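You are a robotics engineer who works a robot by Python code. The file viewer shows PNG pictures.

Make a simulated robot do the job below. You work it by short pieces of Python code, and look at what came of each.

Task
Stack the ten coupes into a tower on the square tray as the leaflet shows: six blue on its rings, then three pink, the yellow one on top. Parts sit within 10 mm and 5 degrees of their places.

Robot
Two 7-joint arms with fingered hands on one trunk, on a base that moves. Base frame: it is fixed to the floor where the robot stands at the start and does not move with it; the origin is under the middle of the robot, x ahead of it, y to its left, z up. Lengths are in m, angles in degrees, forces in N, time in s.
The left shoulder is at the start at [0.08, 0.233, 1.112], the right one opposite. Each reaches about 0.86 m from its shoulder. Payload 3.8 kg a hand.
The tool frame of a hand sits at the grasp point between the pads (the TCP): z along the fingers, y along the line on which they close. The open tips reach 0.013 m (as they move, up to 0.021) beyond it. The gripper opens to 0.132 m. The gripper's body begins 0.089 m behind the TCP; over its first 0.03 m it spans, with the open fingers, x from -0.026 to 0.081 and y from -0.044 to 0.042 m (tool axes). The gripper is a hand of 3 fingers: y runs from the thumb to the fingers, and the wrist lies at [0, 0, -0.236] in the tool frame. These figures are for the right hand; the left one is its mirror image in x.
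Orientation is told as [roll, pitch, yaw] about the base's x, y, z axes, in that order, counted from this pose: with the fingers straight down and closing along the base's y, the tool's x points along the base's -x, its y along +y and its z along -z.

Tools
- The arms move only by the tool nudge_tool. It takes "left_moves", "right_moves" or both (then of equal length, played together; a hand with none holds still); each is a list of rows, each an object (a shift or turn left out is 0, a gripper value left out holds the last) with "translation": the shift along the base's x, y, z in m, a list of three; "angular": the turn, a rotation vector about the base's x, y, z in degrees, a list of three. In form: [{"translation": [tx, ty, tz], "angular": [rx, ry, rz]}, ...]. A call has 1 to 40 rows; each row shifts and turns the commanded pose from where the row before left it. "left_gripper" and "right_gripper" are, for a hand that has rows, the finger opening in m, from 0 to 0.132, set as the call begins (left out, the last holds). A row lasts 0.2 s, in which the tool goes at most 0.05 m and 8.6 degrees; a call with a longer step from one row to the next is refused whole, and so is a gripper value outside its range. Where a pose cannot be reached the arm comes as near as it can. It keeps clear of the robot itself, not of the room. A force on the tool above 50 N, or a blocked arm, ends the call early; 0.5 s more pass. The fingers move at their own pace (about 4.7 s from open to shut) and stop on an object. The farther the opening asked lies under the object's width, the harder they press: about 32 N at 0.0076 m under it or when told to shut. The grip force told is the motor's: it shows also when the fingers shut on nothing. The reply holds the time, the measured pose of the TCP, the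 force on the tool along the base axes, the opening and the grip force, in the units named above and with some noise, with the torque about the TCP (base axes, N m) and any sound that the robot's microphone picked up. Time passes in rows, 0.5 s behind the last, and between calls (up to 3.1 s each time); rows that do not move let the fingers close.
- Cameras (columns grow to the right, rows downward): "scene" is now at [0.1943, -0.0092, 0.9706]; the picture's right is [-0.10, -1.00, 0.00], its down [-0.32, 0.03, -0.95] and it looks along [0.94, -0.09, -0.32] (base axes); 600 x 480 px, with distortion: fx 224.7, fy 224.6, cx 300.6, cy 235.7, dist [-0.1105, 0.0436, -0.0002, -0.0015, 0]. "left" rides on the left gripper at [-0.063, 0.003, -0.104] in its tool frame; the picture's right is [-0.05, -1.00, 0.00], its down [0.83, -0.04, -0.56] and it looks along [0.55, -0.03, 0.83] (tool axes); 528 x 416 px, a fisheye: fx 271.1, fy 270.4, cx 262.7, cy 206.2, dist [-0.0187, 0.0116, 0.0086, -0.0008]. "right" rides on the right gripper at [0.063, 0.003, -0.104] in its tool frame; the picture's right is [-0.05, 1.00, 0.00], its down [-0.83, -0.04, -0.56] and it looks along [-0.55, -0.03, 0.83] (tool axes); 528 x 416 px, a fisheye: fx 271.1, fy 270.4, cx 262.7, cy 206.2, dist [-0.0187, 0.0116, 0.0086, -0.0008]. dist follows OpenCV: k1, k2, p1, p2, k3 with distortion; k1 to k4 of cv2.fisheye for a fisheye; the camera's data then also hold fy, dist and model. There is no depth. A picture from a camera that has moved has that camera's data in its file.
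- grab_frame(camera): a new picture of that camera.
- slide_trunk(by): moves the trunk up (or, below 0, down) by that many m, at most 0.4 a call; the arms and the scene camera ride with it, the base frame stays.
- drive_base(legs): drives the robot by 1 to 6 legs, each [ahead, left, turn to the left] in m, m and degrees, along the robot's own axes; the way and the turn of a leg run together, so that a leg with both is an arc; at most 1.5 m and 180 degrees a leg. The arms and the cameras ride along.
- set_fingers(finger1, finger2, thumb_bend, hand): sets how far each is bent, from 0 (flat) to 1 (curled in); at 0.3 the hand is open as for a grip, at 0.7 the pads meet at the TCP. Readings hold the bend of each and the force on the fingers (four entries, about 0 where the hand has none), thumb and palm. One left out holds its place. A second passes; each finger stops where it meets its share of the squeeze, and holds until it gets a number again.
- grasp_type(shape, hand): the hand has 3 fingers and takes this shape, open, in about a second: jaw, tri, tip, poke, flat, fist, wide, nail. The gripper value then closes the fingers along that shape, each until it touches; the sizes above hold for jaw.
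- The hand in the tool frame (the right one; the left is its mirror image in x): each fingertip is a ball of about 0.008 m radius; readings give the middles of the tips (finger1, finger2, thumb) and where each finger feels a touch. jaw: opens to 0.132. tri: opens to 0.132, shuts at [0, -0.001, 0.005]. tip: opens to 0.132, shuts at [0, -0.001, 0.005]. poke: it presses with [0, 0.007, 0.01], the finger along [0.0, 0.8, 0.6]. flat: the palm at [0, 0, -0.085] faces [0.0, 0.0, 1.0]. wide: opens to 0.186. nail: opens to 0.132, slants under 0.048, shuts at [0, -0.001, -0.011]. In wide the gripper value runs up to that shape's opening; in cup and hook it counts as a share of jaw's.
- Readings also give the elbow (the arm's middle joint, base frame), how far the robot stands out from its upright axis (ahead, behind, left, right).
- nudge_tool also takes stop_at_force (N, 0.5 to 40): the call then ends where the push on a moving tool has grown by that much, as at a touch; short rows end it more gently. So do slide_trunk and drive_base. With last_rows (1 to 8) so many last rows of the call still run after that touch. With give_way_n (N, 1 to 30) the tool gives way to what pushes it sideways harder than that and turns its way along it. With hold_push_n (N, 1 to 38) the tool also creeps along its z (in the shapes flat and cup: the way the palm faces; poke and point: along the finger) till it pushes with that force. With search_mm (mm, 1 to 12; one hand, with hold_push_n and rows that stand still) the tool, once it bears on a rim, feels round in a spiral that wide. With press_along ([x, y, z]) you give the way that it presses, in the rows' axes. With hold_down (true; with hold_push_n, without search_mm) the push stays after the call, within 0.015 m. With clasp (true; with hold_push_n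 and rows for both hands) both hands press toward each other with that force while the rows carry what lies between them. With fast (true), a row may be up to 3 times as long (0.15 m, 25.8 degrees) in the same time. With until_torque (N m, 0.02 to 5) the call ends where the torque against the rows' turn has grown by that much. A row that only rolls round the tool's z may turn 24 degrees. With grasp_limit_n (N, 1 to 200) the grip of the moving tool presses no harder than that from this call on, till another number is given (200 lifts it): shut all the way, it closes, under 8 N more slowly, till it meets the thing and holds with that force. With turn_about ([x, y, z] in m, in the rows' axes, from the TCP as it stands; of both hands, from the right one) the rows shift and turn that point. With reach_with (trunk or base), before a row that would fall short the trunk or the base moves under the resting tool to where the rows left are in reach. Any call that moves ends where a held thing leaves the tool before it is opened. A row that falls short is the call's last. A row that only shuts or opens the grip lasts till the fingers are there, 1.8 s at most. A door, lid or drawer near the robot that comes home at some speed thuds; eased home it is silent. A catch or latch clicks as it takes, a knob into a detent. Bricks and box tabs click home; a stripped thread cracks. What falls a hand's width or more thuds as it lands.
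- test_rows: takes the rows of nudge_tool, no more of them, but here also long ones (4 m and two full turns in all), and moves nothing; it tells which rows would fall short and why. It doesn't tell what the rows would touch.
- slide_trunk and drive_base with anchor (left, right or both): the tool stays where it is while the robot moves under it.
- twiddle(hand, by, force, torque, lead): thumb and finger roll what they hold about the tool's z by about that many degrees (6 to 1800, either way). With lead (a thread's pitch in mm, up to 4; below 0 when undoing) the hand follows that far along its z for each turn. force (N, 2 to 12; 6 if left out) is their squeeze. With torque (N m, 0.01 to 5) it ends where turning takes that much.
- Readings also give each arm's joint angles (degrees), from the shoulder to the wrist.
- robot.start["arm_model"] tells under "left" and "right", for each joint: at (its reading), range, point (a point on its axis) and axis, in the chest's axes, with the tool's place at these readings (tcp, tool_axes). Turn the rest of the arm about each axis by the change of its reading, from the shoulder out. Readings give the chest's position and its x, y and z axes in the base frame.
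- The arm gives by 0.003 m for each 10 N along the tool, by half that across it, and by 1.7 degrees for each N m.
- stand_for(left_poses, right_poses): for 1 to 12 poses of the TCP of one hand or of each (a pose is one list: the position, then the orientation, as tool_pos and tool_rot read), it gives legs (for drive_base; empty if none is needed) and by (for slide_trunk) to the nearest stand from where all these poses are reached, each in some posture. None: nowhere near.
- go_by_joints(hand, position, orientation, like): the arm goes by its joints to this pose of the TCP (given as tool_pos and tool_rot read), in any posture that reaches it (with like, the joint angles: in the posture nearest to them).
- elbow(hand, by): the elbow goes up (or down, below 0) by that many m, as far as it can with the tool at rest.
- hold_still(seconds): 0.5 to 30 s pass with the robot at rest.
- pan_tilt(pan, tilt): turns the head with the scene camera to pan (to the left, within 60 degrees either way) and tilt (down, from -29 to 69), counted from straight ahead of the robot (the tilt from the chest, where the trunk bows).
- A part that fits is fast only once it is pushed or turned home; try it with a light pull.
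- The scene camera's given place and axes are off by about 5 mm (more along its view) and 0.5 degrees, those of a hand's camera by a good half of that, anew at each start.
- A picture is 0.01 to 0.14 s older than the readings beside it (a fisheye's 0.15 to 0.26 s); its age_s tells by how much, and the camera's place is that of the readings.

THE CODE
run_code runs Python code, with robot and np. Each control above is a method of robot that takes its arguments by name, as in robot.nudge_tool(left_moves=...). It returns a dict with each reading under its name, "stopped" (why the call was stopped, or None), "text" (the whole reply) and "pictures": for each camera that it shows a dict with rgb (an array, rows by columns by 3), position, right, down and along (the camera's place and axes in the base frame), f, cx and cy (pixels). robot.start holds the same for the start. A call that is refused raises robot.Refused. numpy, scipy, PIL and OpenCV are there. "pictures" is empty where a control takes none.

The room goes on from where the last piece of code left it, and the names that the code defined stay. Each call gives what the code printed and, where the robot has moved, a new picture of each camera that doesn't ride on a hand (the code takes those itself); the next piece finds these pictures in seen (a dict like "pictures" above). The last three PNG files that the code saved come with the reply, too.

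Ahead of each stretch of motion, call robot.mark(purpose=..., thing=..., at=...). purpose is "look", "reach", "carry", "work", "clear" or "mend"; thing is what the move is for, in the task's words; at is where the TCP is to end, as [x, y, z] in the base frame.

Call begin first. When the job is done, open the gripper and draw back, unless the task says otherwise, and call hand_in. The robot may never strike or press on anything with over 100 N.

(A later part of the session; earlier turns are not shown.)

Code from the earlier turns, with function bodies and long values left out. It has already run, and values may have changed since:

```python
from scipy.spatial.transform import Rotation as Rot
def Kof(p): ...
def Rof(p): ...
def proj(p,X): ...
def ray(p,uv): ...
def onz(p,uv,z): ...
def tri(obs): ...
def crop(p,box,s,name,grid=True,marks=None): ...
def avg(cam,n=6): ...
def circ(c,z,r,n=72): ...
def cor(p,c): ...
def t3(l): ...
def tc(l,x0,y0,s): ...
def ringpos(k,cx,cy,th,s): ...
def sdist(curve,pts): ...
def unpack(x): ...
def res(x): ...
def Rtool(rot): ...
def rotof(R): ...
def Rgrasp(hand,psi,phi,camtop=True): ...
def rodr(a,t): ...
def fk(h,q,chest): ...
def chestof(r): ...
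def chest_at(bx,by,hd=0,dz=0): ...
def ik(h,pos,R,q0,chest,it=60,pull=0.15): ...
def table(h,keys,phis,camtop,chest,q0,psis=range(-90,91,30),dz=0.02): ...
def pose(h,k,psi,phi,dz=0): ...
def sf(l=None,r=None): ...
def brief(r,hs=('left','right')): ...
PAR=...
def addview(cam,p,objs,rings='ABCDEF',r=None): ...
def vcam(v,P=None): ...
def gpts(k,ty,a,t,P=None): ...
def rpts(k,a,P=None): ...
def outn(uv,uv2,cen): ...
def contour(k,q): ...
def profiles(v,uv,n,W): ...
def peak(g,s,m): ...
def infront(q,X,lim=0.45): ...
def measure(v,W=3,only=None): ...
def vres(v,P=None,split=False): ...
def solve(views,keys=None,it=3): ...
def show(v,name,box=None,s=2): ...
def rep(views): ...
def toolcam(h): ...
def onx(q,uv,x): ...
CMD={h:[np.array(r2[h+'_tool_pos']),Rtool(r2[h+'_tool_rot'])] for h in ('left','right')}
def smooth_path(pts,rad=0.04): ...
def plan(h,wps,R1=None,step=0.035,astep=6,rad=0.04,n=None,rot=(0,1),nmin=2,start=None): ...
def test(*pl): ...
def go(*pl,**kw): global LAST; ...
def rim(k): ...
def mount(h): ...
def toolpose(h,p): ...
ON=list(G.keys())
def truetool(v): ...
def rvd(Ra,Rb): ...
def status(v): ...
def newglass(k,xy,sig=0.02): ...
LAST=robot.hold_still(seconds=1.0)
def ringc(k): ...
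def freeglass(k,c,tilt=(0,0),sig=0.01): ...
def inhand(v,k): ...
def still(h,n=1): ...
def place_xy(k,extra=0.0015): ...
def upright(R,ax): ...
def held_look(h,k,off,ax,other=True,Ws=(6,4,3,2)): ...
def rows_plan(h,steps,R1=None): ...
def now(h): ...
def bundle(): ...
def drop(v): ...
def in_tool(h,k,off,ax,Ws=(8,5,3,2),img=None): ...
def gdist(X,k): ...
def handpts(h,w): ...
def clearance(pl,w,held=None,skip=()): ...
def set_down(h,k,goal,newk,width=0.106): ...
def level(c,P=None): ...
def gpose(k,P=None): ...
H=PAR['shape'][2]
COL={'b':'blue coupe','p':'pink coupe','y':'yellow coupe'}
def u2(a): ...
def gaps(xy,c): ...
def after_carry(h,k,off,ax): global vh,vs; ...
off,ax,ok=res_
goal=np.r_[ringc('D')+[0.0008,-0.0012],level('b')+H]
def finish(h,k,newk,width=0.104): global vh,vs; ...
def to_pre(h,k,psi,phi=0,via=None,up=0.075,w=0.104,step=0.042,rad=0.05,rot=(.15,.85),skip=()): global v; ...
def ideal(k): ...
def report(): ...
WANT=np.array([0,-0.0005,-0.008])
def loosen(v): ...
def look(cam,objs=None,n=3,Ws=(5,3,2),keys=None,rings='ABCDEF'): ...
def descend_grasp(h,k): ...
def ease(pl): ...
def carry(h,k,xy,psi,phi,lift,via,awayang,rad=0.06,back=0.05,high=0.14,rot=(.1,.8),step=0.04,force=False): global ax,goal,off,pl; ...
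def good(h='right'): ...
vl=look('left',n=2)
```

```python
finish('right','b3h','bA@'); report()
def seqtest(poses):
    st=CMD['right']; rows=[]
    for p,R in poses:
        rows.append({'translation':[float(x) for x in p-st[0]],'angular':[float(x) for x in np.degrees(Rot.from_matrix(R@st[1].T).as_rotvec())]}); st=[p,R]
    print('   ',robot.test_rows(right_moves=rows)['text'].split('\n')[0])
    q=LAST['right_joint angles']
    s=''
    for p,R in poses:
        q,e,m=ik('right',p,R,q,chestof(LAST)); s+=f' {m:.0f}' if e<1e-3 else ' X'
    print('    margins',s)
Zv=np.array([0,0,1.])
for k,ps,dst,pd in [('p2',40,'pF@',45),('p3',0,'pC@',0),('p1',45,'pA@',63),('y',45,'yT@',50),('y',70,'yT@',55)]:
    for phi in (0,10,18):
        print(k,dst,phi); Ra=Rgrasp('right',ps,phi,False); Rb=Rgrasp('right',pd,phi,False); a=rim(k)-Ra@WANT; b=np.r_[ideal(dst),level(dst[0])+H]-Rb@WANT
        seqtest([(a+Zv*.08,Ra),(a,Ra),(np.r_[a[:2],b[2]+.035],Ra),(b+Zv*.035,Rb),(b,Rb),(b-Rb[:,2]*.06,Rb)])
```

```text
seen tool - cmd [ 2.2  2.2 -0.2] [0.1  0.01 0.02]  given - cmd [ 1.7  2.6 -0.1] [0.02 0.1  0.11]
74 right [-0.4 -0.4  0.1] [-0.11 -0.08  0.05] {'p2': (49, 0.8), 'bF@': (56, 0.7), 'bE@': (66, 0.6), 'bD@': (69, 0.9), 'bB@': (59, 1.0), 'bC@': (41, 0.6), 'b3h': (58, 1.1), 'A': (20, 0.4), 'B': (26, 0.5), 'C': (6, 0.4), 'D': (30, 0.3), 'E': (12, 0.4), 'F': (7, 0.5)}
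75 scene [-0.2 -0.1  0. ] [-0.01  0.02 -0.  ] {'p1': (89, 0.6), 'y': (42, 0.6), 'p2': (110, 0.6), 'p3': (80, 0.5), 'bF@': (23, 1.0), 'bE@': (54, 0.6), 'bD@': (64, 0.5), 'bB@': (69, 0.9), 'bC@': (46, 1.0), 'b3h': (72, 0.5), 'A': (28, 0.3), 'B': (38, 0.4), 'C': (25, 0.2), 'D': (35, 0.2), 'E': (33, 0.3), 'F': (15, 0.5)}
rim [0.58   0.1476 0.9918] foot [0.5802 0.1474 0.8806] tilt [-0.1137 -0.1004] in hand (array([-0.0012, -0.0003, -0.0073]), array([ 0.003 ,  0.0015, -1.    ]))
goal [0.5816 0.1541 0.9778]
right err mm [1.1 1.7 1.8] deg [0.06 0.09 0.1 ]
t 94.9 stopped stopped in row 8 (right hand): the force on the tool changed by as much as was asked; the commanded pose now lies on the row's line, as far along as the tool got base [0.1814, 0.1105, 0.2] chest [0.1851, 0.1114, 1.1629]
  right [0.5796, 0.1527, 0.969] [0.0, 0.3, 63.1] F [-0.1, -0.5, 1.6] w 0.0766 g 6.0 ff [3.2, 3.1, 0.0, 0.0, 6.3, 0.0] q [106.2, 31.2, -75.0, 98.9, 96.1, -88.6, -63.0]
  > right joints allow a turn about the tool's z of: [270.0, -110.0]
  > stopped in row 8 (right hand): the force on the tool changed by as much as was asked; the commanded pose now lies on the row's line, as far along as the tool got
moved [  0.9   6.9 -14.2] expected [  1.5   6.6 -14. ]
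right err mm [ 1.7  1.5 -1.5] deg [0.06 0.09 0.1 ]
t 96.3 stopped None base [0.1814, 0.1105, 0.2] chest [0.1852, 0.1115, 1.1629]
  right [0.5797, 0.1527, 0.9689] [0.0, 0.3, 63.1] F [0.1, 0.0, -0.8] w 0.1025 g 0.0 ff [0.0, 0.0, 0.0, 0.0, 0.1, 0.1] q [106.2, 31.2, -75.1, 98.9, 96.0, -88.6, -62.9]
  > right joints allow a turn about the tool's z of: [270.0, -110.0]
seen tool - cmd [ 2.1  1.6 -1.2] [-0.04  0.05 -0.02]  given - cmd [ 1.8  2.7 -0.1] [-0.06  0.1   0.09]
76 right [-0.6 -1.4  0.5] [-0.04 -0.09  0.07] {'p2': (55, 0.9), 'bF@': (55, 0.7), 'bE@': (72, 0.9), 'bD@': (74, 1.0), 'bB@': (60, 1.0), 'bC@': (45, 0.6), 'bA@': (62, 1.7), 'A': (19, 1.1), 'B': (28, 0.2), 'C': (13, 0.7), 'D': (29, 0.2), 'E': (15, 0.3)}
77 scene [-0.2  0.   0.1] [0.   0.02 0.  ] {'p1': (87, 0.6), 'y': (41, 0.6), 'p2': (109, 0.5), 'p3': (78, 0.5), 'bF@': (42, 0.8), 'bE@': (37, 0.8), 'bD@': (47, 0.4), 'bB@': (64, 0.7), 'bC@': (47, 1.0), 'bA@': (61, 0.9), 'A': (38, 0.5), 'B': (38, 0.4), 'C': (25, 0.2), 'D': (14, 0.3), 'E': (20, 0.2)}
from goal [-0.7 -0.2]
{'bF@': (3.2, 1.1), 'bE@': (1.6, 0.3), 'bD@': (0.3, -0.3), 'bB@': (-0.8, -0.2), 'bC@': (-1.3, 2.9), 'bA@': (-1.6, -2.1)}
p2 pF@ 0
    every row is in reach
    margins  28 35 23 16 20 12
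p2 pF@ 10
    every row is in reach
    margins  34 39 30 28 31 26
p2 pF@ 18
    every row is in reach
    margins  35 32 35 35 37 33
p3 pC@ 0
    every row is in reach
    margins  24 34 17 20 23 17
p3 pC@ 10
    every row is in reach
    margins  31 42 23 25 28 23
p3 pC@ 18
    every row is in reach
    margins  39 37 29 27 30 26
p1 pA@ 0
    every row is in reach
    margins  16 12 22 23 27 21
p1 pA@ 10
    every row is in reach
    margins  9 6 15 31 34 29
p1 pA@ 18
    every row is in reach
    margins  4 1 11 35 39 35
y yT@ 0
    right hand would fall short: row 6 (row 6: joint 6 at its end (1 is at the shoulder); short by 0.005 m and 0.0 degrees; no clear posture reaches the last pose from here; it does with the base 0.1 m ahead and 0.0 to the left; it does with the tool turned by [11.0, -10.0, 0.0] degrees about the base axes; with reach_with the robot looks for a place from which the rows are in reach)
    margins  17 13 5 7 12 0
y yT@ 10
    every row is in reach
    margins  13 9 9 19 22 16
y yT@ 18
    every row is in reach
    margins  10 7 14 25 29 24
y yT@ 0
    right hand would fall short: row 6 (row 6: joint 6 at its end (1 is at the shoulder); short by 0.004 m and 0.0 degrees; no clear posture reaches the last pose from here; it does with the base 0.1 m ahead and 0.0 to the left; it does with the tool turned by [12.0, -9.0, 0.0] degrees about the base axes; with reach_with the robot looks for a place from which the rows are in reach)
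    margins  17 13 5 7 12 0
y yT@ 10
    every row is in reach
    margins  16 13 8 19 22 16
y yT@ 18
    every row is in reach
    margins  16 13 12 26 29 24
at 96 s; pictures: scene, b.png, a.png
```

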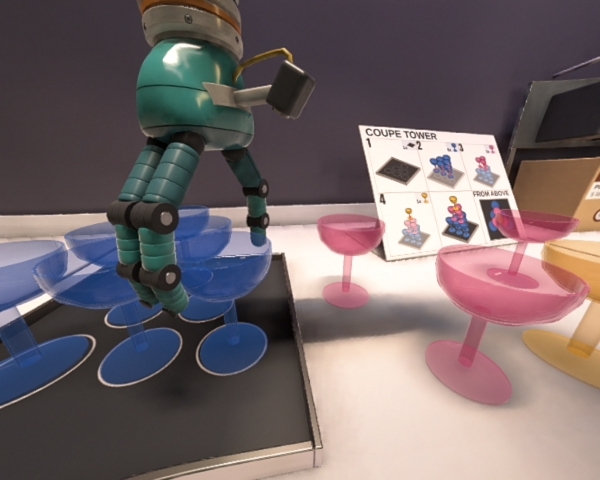

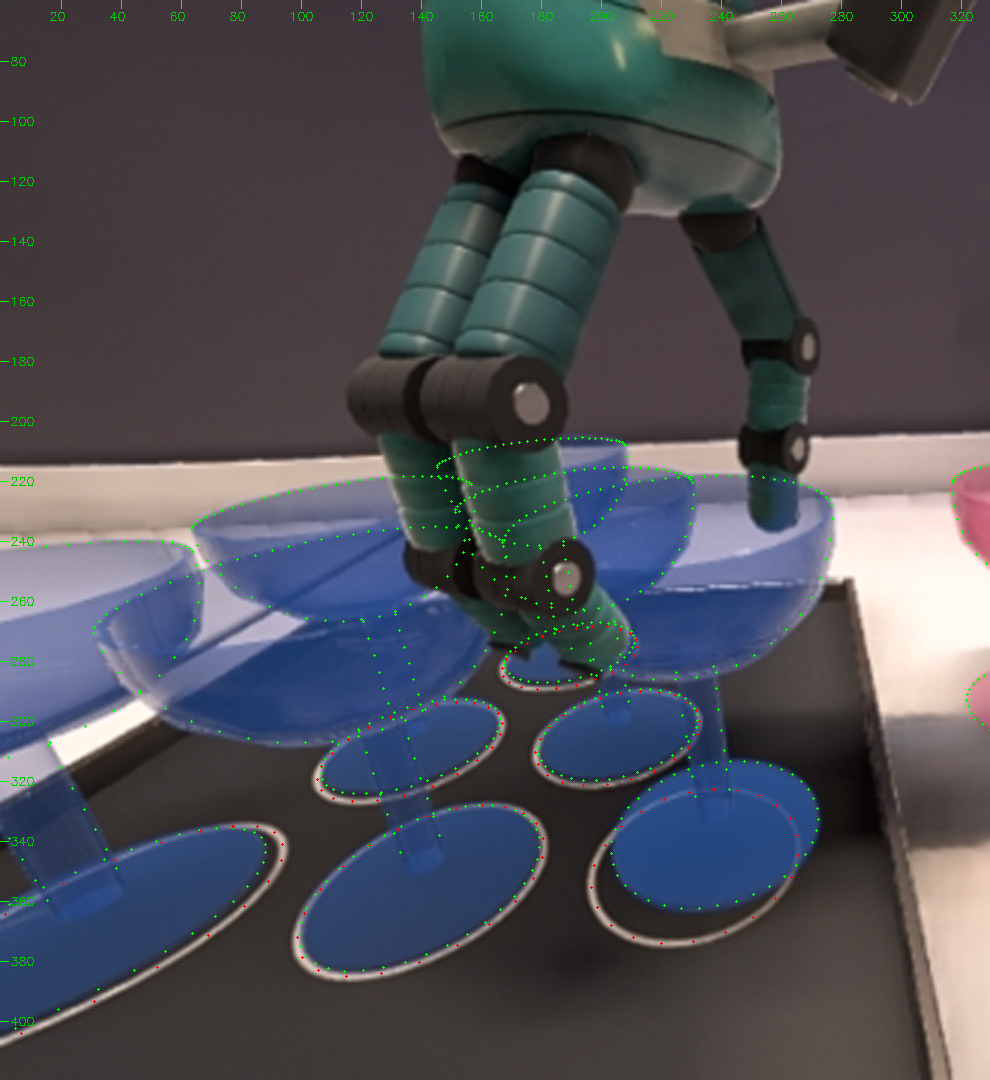

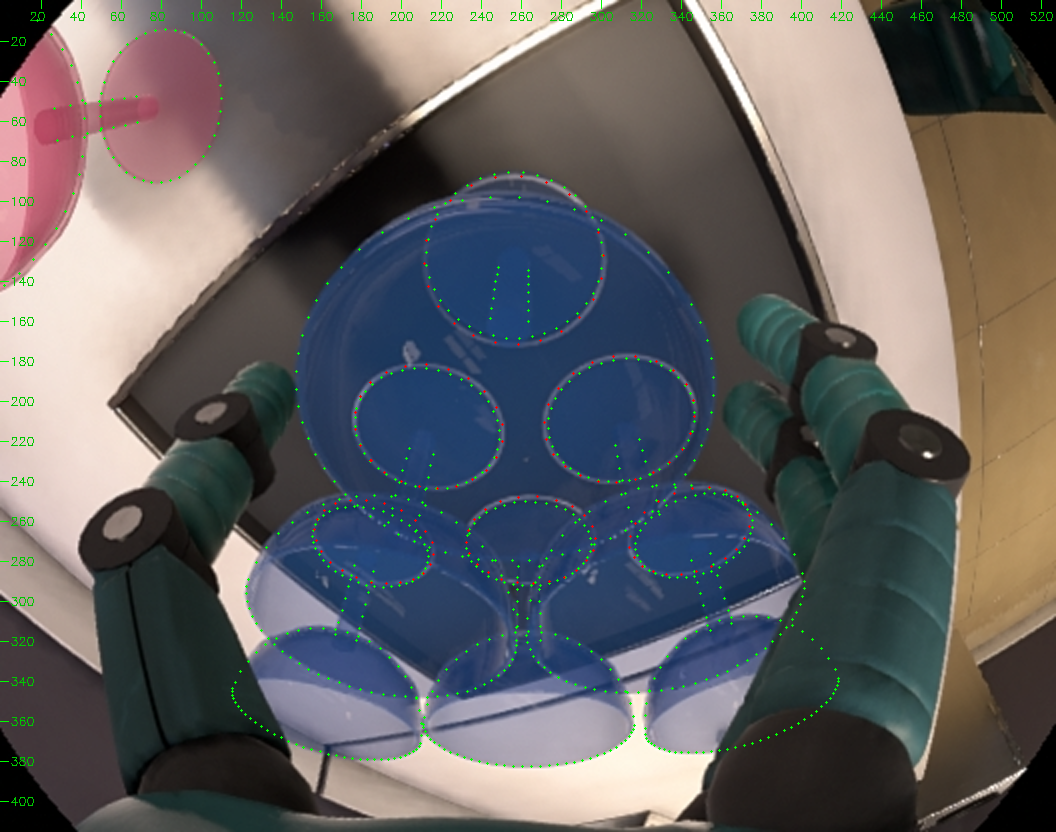

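```python
to_pre('right','p2',52,phi=8,step=0.03,up=0.07)
```

```text
bA@:8 bA@:9 bA@:19 bA@:37 bA@:49 bA@:51 bA@:54 bA@:59 p2:47 p2:31 p2:23
every row is in reach
right fingertips at the last pose, as now bent (base frame): [[0.615, 0.035, 0.996], [0.63, 0.053, 0.999], [0.718, -0.03, 0.999]]
right err mm [ 4.   2.6 -1.1] deg [-0.44  0.09  0.17]
t 98.9 stopped None base [0.1814, 0.1105, 0.2] chest [0.1847, 0.1115, 1.1634]
  right [0.6714, 0.0061, 1.0022] [-0.2, -7.6, 52.2] F [-0.1, -0.2, 1.1] w 0.1026 g 0.1 ff [0.0, 0.1, 0.1, 0.0, 0.0, 0.0] q [99.1, 56.2, -69.6, 101.5, 95.5, -85.6, -74.7]
  > right joints allow a turn about the tool's z of: [250.0, -90.0]
shape [0.0341 0.0438 0.1112 0.0459 0.0055] tray [0.6297 0.248  0.0483 0.0896 0.866  0.0352] zt [0.8603 0.0006 0.    ] 
cams [ 0.0002  0.0009 -0.0007 -0.0051 -0.0033  0.0035] [ 0.0049  0.0001  0.0047  0.0031 -0.0004 -0.0004] [ 0.0004  0.001   0.0123 -0.0047  0.001   0.0042]
seen tool - cmd [2.8 0.5 2.8] [-0.29  0.06  0.16]  given - cmd [ 2.8  0.7 -0.5] [-0.42  0.04  0.11]
78 right [-0.3  1.9 -2.6] [-0.08  0.11  0.02] {'p2': (84, 0.7), 'bF@': (79, 0.5), 'bE@': (12, 0.9), 'bD@': (32, 0.7), 'bB@': (17, 0.4), 'bC@': (20, 0.7), 'bA@': (27, 1.9), 'A': (22, 0.5), 'D': (21, 0.8), 'E': (5, 0.3), 'F': (36, 0.5)}
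79 scene [-0.1  0.1  0.1] [ 0.    0.   -0.01] {'p1': (91, 0.5), 'y': (41, 0.7), 'p2': (88, 0.6), 'p3': (80, 0.6), 'bF@': (68, 1.1), 'bE@': (68, 0.6), 'bD@': (59, 0.5), 'bB@': (72, 0.8), 'bC@': (45, 0.9), 'bA@': (76, 1.2), 'A': (40, 0.3), 'B': (39, 0.4), 'C': (26, 0.2), 'D': (26, 0.2), 'E': (33, 0.2), 'F': (14, 0.3)}
[0.6723 0.0095 0.9715]
{'bF@': (3.3, 1.0), 'bE@': (1.6, 0.2), 'bD@': (0.3, -0.3), 'bB@': (-0.8, -0.3), 'bC@': (-1.3, 2.8), 'bA@': (-1.6, -2.2)}
at 99 s; pictures: scene, a.png
```

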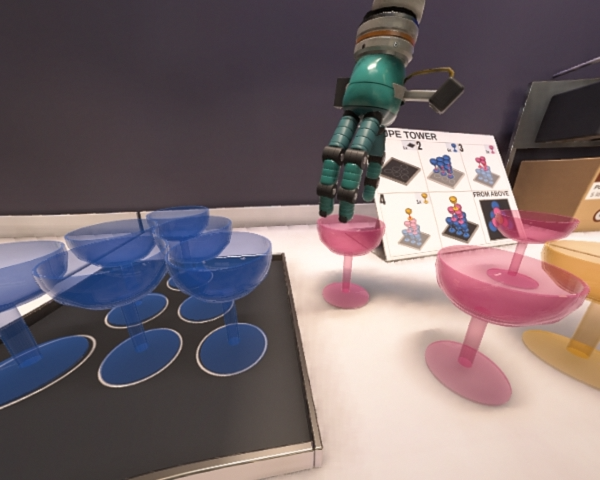

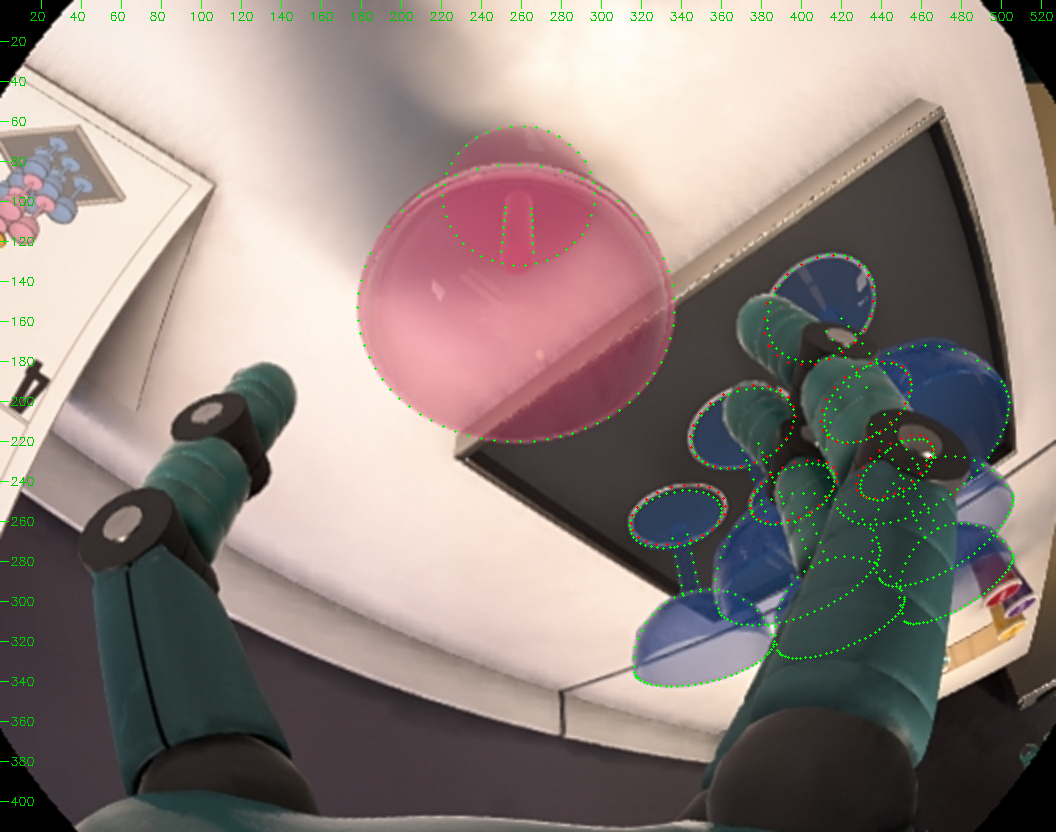

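```python
res_=descend_grasp('right','p2')
if good():
    carry('right','p2',ideal('pF@')+[0.0017,0.0003],50,8,0.16,[],260,back=0.012,high=0.042,rad=[.08,.025],step=0.033)
```

```text
in tool [-0.8  1.7 35.1] tilt [-0.09 -0.08] n 84 res 0.42
right err mm [ 3.3  4.3 -3. ] deg [ 0.  -0.   0.2]
t 100.2 stopped None base [0.1814, 0.1104, 0.2] chest [0.1848, 0.1115, 1.1634]
  right [0.6729, 0.014, 0.9611] [0.0, -8.0, 52.2] F [-0.2, -0.1, 0.1] w 0.1026 g 0.0 ff [0.0, 0.0, 0.1, 0.0, 0.1, 0.0] q [95.4, 54.3, -71.1, 101.7, 91.4, -82.1, -73.8]
  > right joints allow a turn about the tool's z of: [240.0, -90.0]
in tool [ 0.9 -1.1 -9.9] tilt [-0.13 -0.08] n 78 res 0.51
right err mm [ 3.4  4.3 -2.8] deg [ 0.  -0.   0.1]
t 102.1 stopped None base [0.1814, 0.1105, 0.2] chest [0.1848, 0.1114, 1.1634]
  right [0.673, 0.014, 0.9613] [0.0, -8.0, 52.1] F [0.1, -0.4, 0.5] w 0.0768 g 6.0 ff [3.1, 2.8, 0.0, 0.1, 5.9, 0.0] q [95.4, 54.3, -71.1, 101.7, 91.4, -82.1, -73.9]
  > right joints allow a turn about the tool's z of: [240.0, -90.0]
[[0.0116, 0.0464, 0.005], [-0.0113, 0.0457, 0.0048], [-0.0006, -0.0494, 0.0036]] [[0.0106, 0.0406, 0.0045], [-0.0099, 0.0386, 0.0038], [0.0011, -0.0435, -0.0066]]
in tool [  1.    0.1 -10.7] tilt [-0.31  0.18] n 71 res 0.65
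gaps {}
lip:49 lip:48 lip:52 lip:70 p1:80 bA@:76 bA@:64 bD@:53 bD@:44 bD@:43 bD@:43 bD@:41 bD@:27 bD@:17
every row is in reach
right fingertips at the last pose, as now bent (base frame): [[0.642, 0.267, 1.088], [0.658, 0.285, 1.091], [0.722, 0.215, 1.09]]
right err mm [1.8 3.3 0. ] deg [-0.08  0.05  0.16]
t 105.6 stopped None base [0.1814, 0.1105, 0.2] chest [0.1849, 0.1114, 1.1632]
  right [0.6841, 0.2467, 1.0953] [0.4, -7.8, 50.1] F [-1.1, 0.5, -0.6] w 0.0768 g 6.4 ff [3.5, 3.2, 0.0, 0.0, 6.3, 0.0] q [119.6, 15.8, -68.7, 56.6, 98.3, -93.5, -72.1]
  > right joints allow a turn about the tool's z of: [250.0, -100.0]
seen tool - cmd [ 1.7  2.  -1.2] [-0.16 -0.01  0.01]  given - cmd [ 1.1  1.2 -0.8] [-0.16  0.09  0.14]
83 right [0.3 0.4 1. ] [-0.07 -0.14  0.05] {'bF@': (38, 0.6), 'bE@': (66, 1.2), 'bD@': (66, 1.0), 'bB@': (66, 0.7), 'bC@': (59, 0.7), 'p2h': (74, 0.5), 'B': (24, 0.4), 'C': (24, 0.2), 'D': (23, 0.3), 'E': (21, 0.3), 'F': (5, 0.2)}
84 scene [-0.  -0.1  0. ] [0. 0. 0.] {'p1': (93, 0.6), 'y': (40, 0.6), 'p3': (81, 0.6), 'bF@': (51, 1.1), 'bE@': (60, 0.5), 'bD@': (56, 0.5), 'bB@': (73, 0.8), 'bC@': (46, 0.8), 'bA@': (75, 1.3), 'p2h': (85, 0.7), 'A': (40, 0.4), 'B': (39, 0.4), 'C': (26, 0.2), 'D': (24, 0.3), 'E': (31, 0.2), 'F': (12, 0.2)}
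rim [0.682  0.244  1.1041] foot [0.6823 0.2435 0.9929] tilt [-0.2463 -0.1616] in hand (array([ 0.001 ,  0.0006, -0.0103]), array([-0.1369,  0.0101, -0.9905]))
goal [0.6831 0.2508 1.0891]
at 106 s; pictures: scene, a.png, b.png
```

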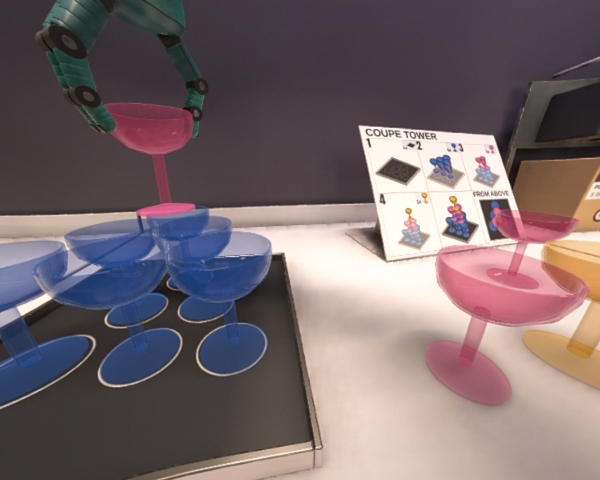

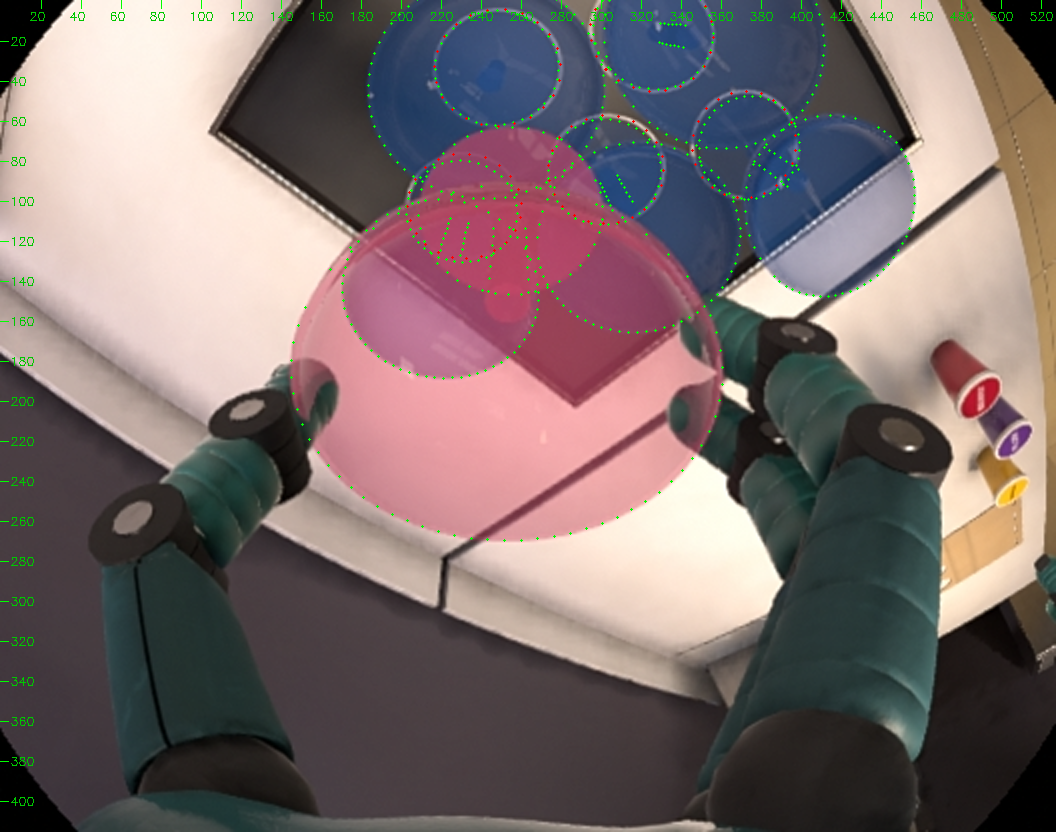

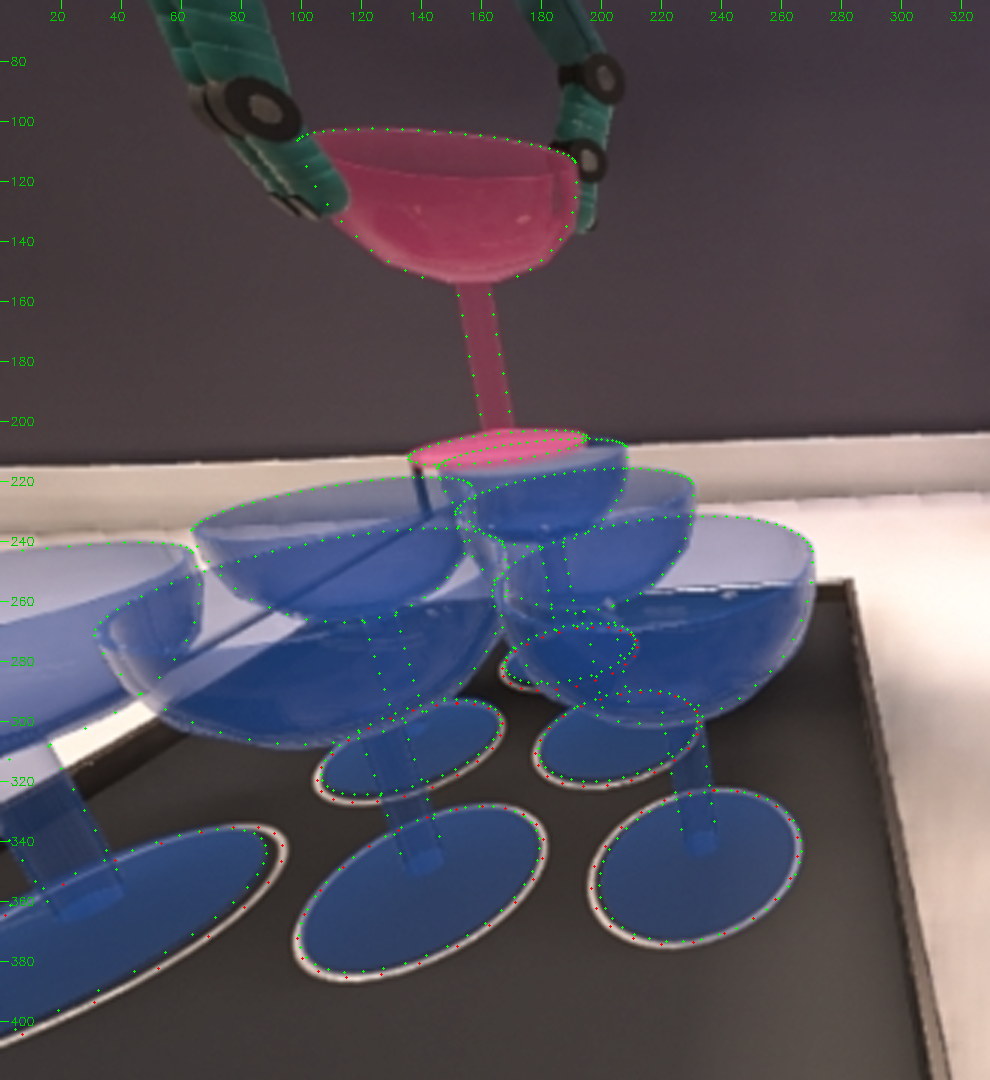

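```python
def release(h,goal,newk,width):
    t1_,_=now(h)
    robot.mark(purpose='clear',thing=COL[newk[0]],at=[float(x) for x in t1_+[0,0,0.06]])
    r=go(still(h),**{h+'_gripper':width})
    newglass(newk,goal[:2]); ON.append(newk)
    v=look(h,n=2,keys=['g_'+newk]); vs=look('scene',n=2); status(v); rep([vs]); print('from goal',np.round((PAR['g_'+newk]-goal[:2])*1000,1)); show(v,'a.png'); show(vs,'b.png',box=(0,40,330,400),s=3); return True
def set_down(h,k,goal,newk,width=0.106):
    o,Rk=gpose(k); cur=0.5*(o+rim(k)); d=np.r_[goal[:2]-cur[:2],0]; dz=goal[2]-rim(k)[2]; Z=np.array([0,0,1.]); a=dz+0.004
    steps=[d*.45+Z*a*.3,d*.45+Z*a*.35,d*.1+Z*a*.35,-Z*.002,-Z*.0012]+[-Z*.0007]*6
    t0_,R=now(h); e0=t0_-CMD[h][0]; r=go(rows_plan(h,steps),stop_at_force=1.5); t1_,_=now(h)
    print('moved',np.round((t1_-t0_)*1000,1),'expected',np.round((d+Z*dz)*1000,1))
    if r['stopped']: CMD[h][0]=t1_-e0*[1,1,0]
    if abs((t1_-t0_)[2]-dz)>0.002 or not r['stopped']: print('NOT RELEASED'); return False
    return release(h,goal,newk,width)
finish('right','p2h','pF@'); report()
```

```text
seen tool - cmd [ 1.7  2.  -1.2] [-0.15 -0.01 -0.  ]  given - cmd [ 1.1  1.2 -0.8] [-0.16  0.09  0.14]
85 right [0.3 0.3 1. ] [-0.07 -0.14  0.06] {'bF@': (37, 0.6), 'bE@': (62, 1.0), 'bD@': (68, 1.0), 'bB@': (65, 0.6), 'bC@': (63, 0.7), 'p2h': (76, 0.6), 'B': (24, 0.5), 'C': (26, 0.2), 'D': (23, 0.2), 'E': (21, 0.2), 'F': (6, 0.3)}
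86 scene [ 0.  -0.1 -0. ] [0.   0.   0.01] {'p1': (92, 0.6), 'y': (44, 0.5), 'p3': (80, 0.5), 'bF@': (50, 1.1), 'bE@': (62, 0.5), 'bD@': (57, 0.5), 'bB@': (72, 0.8), 'bC@': (45, 0.8), 'bA@': (74, 1.2), 'p2h': (85, 0.7), 'A': (40, 0.4), 'B': (39, 0.4), 'C': (26, 0.2), 'D': (24, 0.3), 'E': (31, 0.3), 'F': (12, 0.2)}
rim [0.6819 0.2439 1.1042] foot [0.6823 0.2435 0.9929] tilt [-0.2286 -0.1691] in hand (array([ 0.0011,  0.0006, -0.0103]), array([-0.1366,  0.0101, -0.9906]))
goal [0.6831 0.2508 1.0891]
right err mm [1.8 2.7 4. ] deg [-0.22  0.04  0.24]
t 107.6 stopped stopped in row 7 (right hand): the force on the tool changed by as much as was asked; the commanded pose now lies on the row's line, as far along as the tool got base [0.1814, 0.1105, 0.2] chest [0.1851, 0.1114, 1.1629]
  right [0.685, 0.2532, 1.0808] [0.3, -7.7, 50.2] F [-0.5, -0.5, 0.5] w 0.0768 g 6.0 ff [3.5, 3.1, 0.1, 0.1, 6.3, 0.0] q [119.5, 14.8, -70.6, 56.0, 99.0, -91.6, -72.1]
  > right joints allow a turn about the tool's z of: [250.0, -100.0]
  > stopped in row 7 (right hand): the force on the tool changed by as much as was asked; the commanded pose now lies on the row's line, as far along as the tool got
moved [  1.6   7.8 -12.7] expected [  0.9   7.1 -15.1]
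NOT RELEASED
{'bF@': (3.3, 1.0), 'bE@': (1.6, 0.2), 'bD@': (0.3, -0.3), 'bB@': (-0.8, -0.3), 'bC@': (-1.3, 2.8), 'bA@': (-1.6, -2.2)}
at 108 s; pictures: scene, a.png, b.png
```

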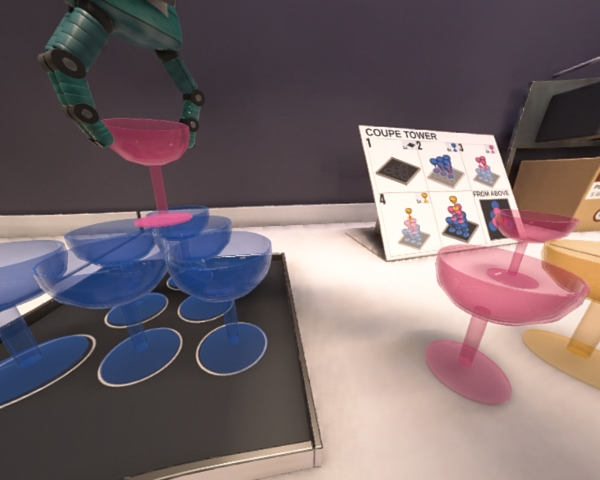

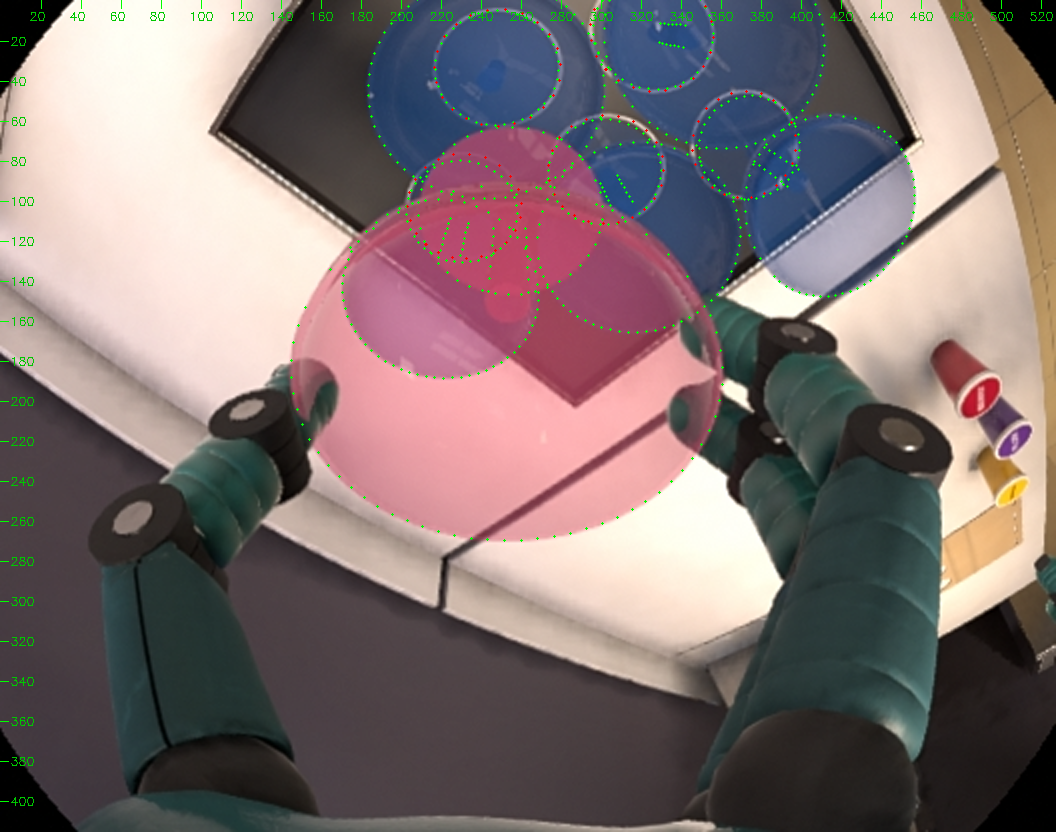

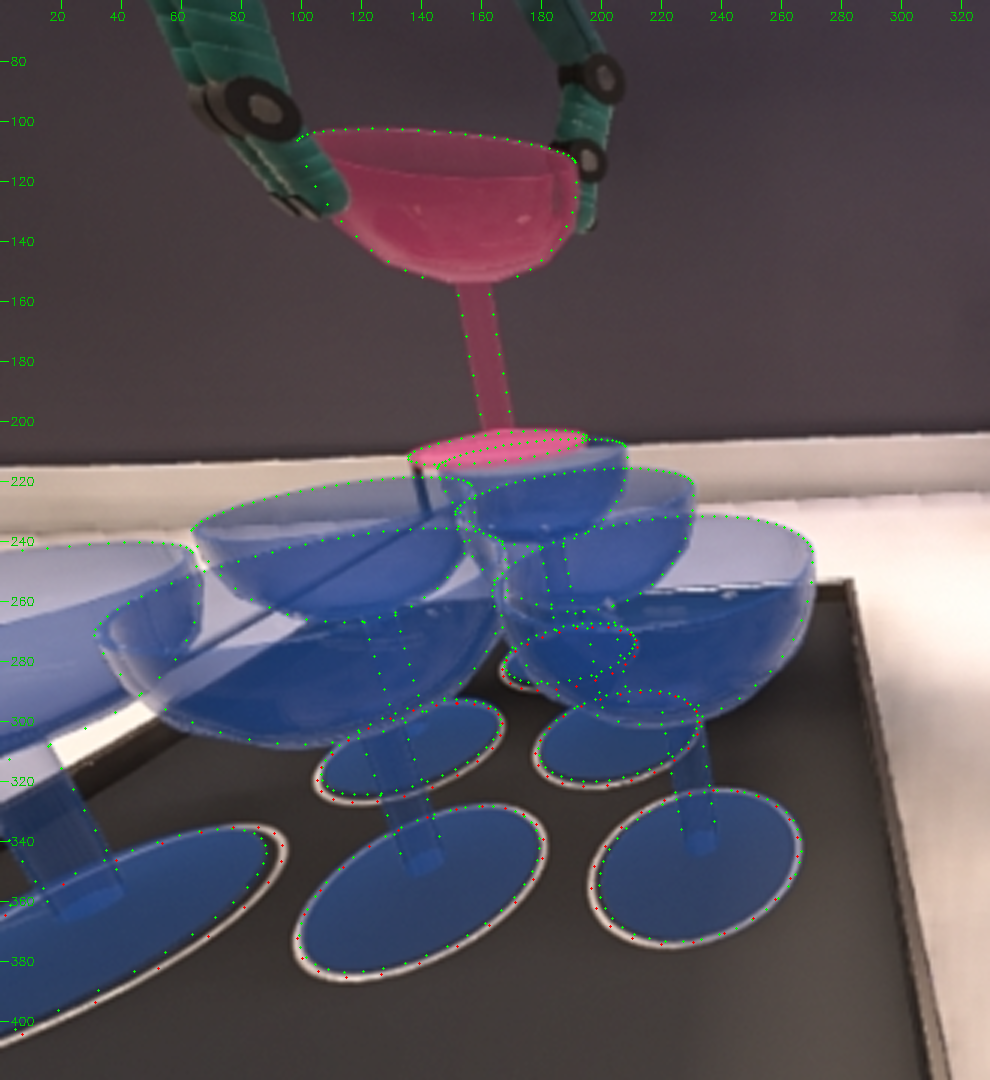

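```python
after_carry('right','p2h',off,ax)
crop(avg('scene',6),(110,185,240,260),10,'b.png')
```

```text
seen tool - cmd [ 1.3  0.8 -1.6] [-0.14 -0.06 -0.01]  given - cmd [1.1 1.2 0. ] [-0.28 -0.    0.1 ]
87 right [-0.5 -1.5  1.1] [-0.14 -0.03  0.12] {'bF@': (46, 0.4), 'bE@': (69, 1.1), 'bD@': (61, 0.7), 'bB@': (58, 0.8), 'bC@': (67, 0.6), 'p2h': (69, 0.6), 'B': (21, 0.4), 'C': (24, 0.2), 'D': (18, 0.2), 'E': (21, 0.4), 'F': (7, 0.4)}
88 scene [-0.2 -0.   0.1] [-0.01  0.03 -0.01] {'p1': (92, 0.6), 'y': (44, 0.6), 'p3': (77, 0.5), 'bF@': (65, 1.0), 'bE@': (60, 0.5), 'bD@': (59, 0.6), 'bB@': (76, 0.9), 'bC@': (49, 1.0), 'bA@': (74, 1.3), 'p2h': (86, 0.9), 'A': (40, 0.5), 'B': (39, 0.4), 'C': (25, 0.2), 'D': (23, 0.2), 'E': (32, 0.3), 'F': (14, 0.4)}
rim [0.6833 0.2505 1.0904] foot [0.6835 0.2502 0.9792] tilt [-0.1417 -0.1407] in hand (array([ 0.0009,  0.0006, -0.0105]), array([-0.1365,  0.0082, -0.9906]))
goal [0.6831 0.2508 1.0891]
at 108 s; pictures: a.png, b.png
```

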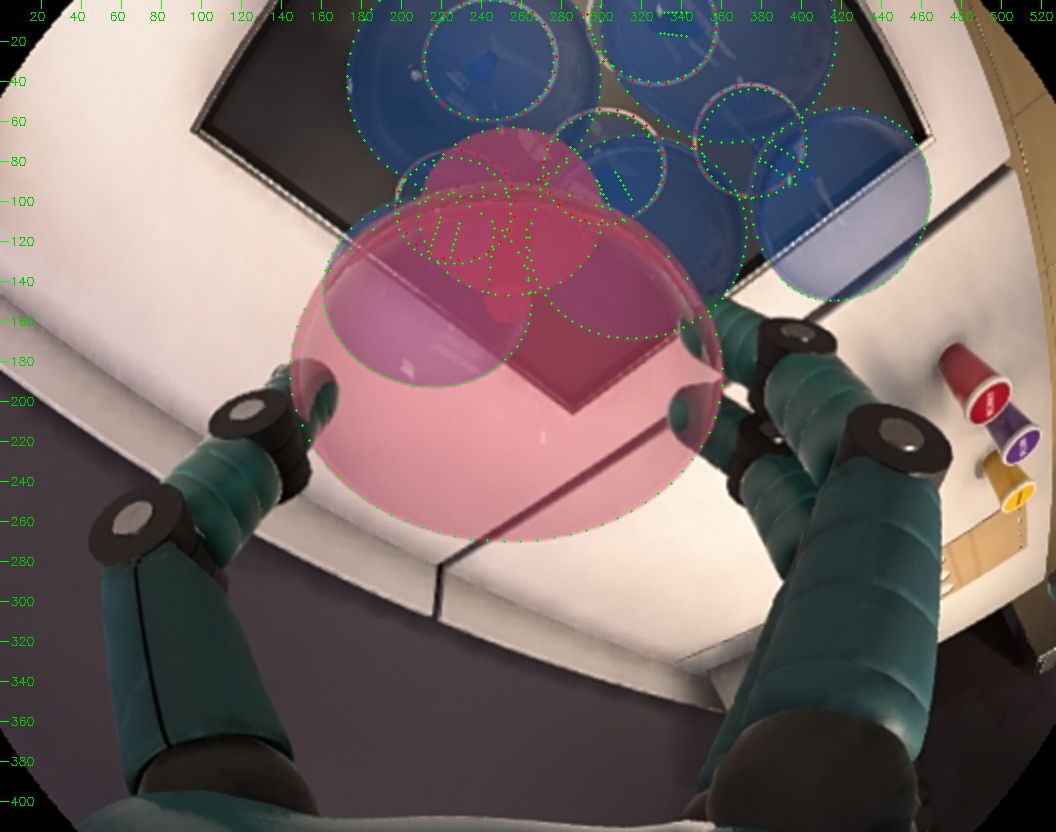

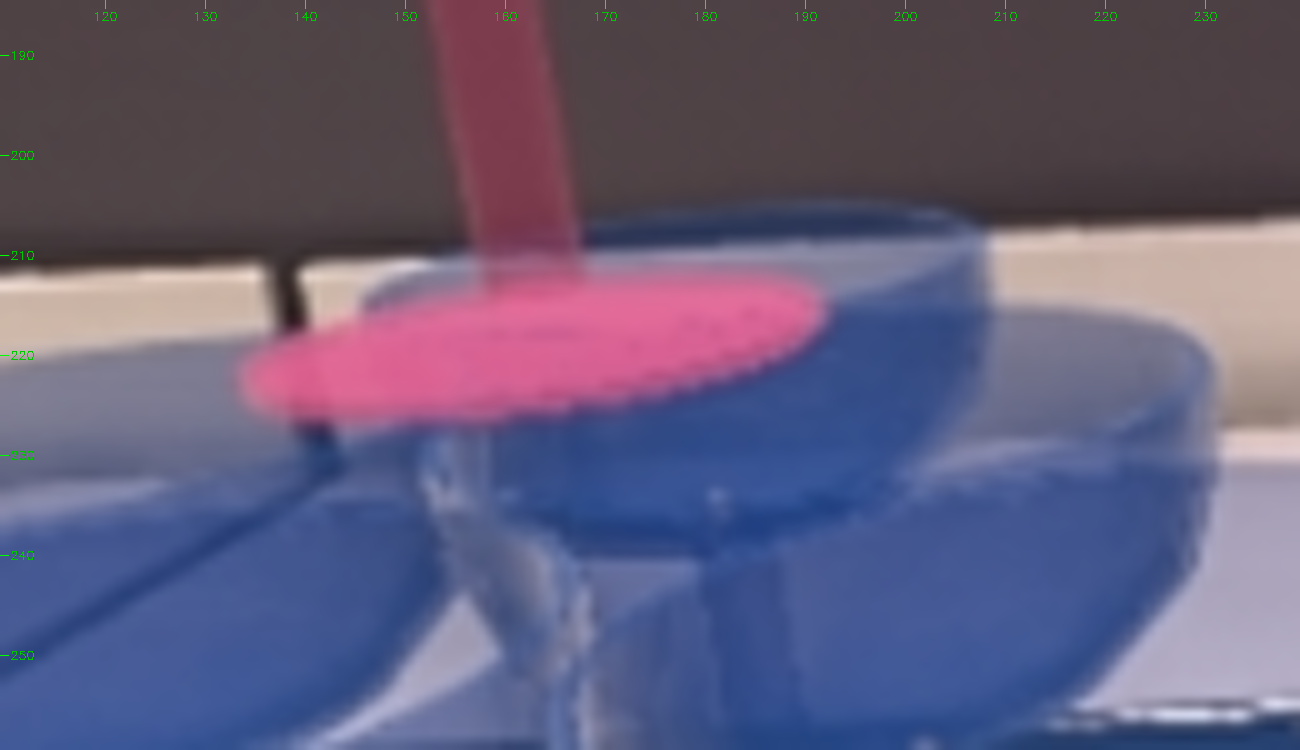

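```python
PAR['zt'][2]=0.0008
release('right',goal,'pF@',0.104); bundle(); report()
```

```text
right err mm [ 1.1  2.1 -1.1] deg [-0.28 -0.03  0.23]
t 108.9 stopped None base [0.1814, 0.1105, 0.2] chest [0.1852, 0.1115, 1.1629]
  right [0.685, 0.2533, 1.0807] [0.2, -7.7, 50.2] F [-0.7, -0.1, 0.2] w 0.1016 g 0.0 ff [0.0, 0.1, 0.0, 0.0, 0.0, 0.0] q [119.5, 14.8, -70.7, 56.0, 99.0, -91.6, -72.1]
  > right joints allow a turn about the tool's z of: [250.0, -100.0]
seen tool - cmd [ 1.5  0.9 -2.1] [-0.15 -0.03  0.04]  given - cmd [ 1.   1.3 -0.1] [-0.3  -0.03  0.11]
89 right [-0.7 -1.5  1.5] [-0.12  0.03  0.11] {'bF@': (44, 0.7), 'bE@': (74, 1.0), 'bD@': (61, 0.7), 'bB@': (60, 0.6), 'bC@': (66, 0.6), 'pF@': (76, 0.5), 'B': (23, 0.5), 'C': (25, 0.2), 'D': (18, 0.4), 'E': (21, 0.4), 'F': (8, 0.2)}
90 scene [-0.4 -0.   0.1] [-0.01  0.03 -0.02] {'p1': (97, 0.6), 'y': (42, 0.7), 'p3': (80, 0.5), 'bF@': (68, 1.1), 'bE@': (58, 0.5), 'bD@': (56, 0.5), 'bB@': (79, 0.8), 'bC@': (47, 1.1), 'bA@': (71, 1.1), 'pF@': (97, 1.3), 'A': (40, 0.6), 'B': (39, 0.3), 'C': (25, 0.2), 'D': (24, 0.2), 'E': (32, 0.3), 'F': (13, 0.3)}
from goal [ 0.7 -0.2]
shape [0.0341 0.0438 0.1112 0.046  0.0055] tray [0.6296 0.2479 0.0484 0.0896 0.8661 0.0352] zt [0.8604 0.0006 0.0012] 
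cams [ 0.0002  0.001  -0.0008 -0.0051 -0.0033  0.0034] [ 0.0049  0.0001  0.0048  0.0027 -0.0005 -0.0002] [ 0.0004  0.0009  0.0123 -0.0047  0.0008  0.0042]
{'bF@': (3.2, 1.0), 'bE@': (1.6, 0.2), 'bD@': (0.3, -0.4), 'bB@': (-0.8, -0.3), 'bC@': (-1.3, 2.8), 'bA@': (-1.5, -2.4), 'pF@': (2.2, -0.2)}
at 109 s; pictures: scene, a.png, b.png
```

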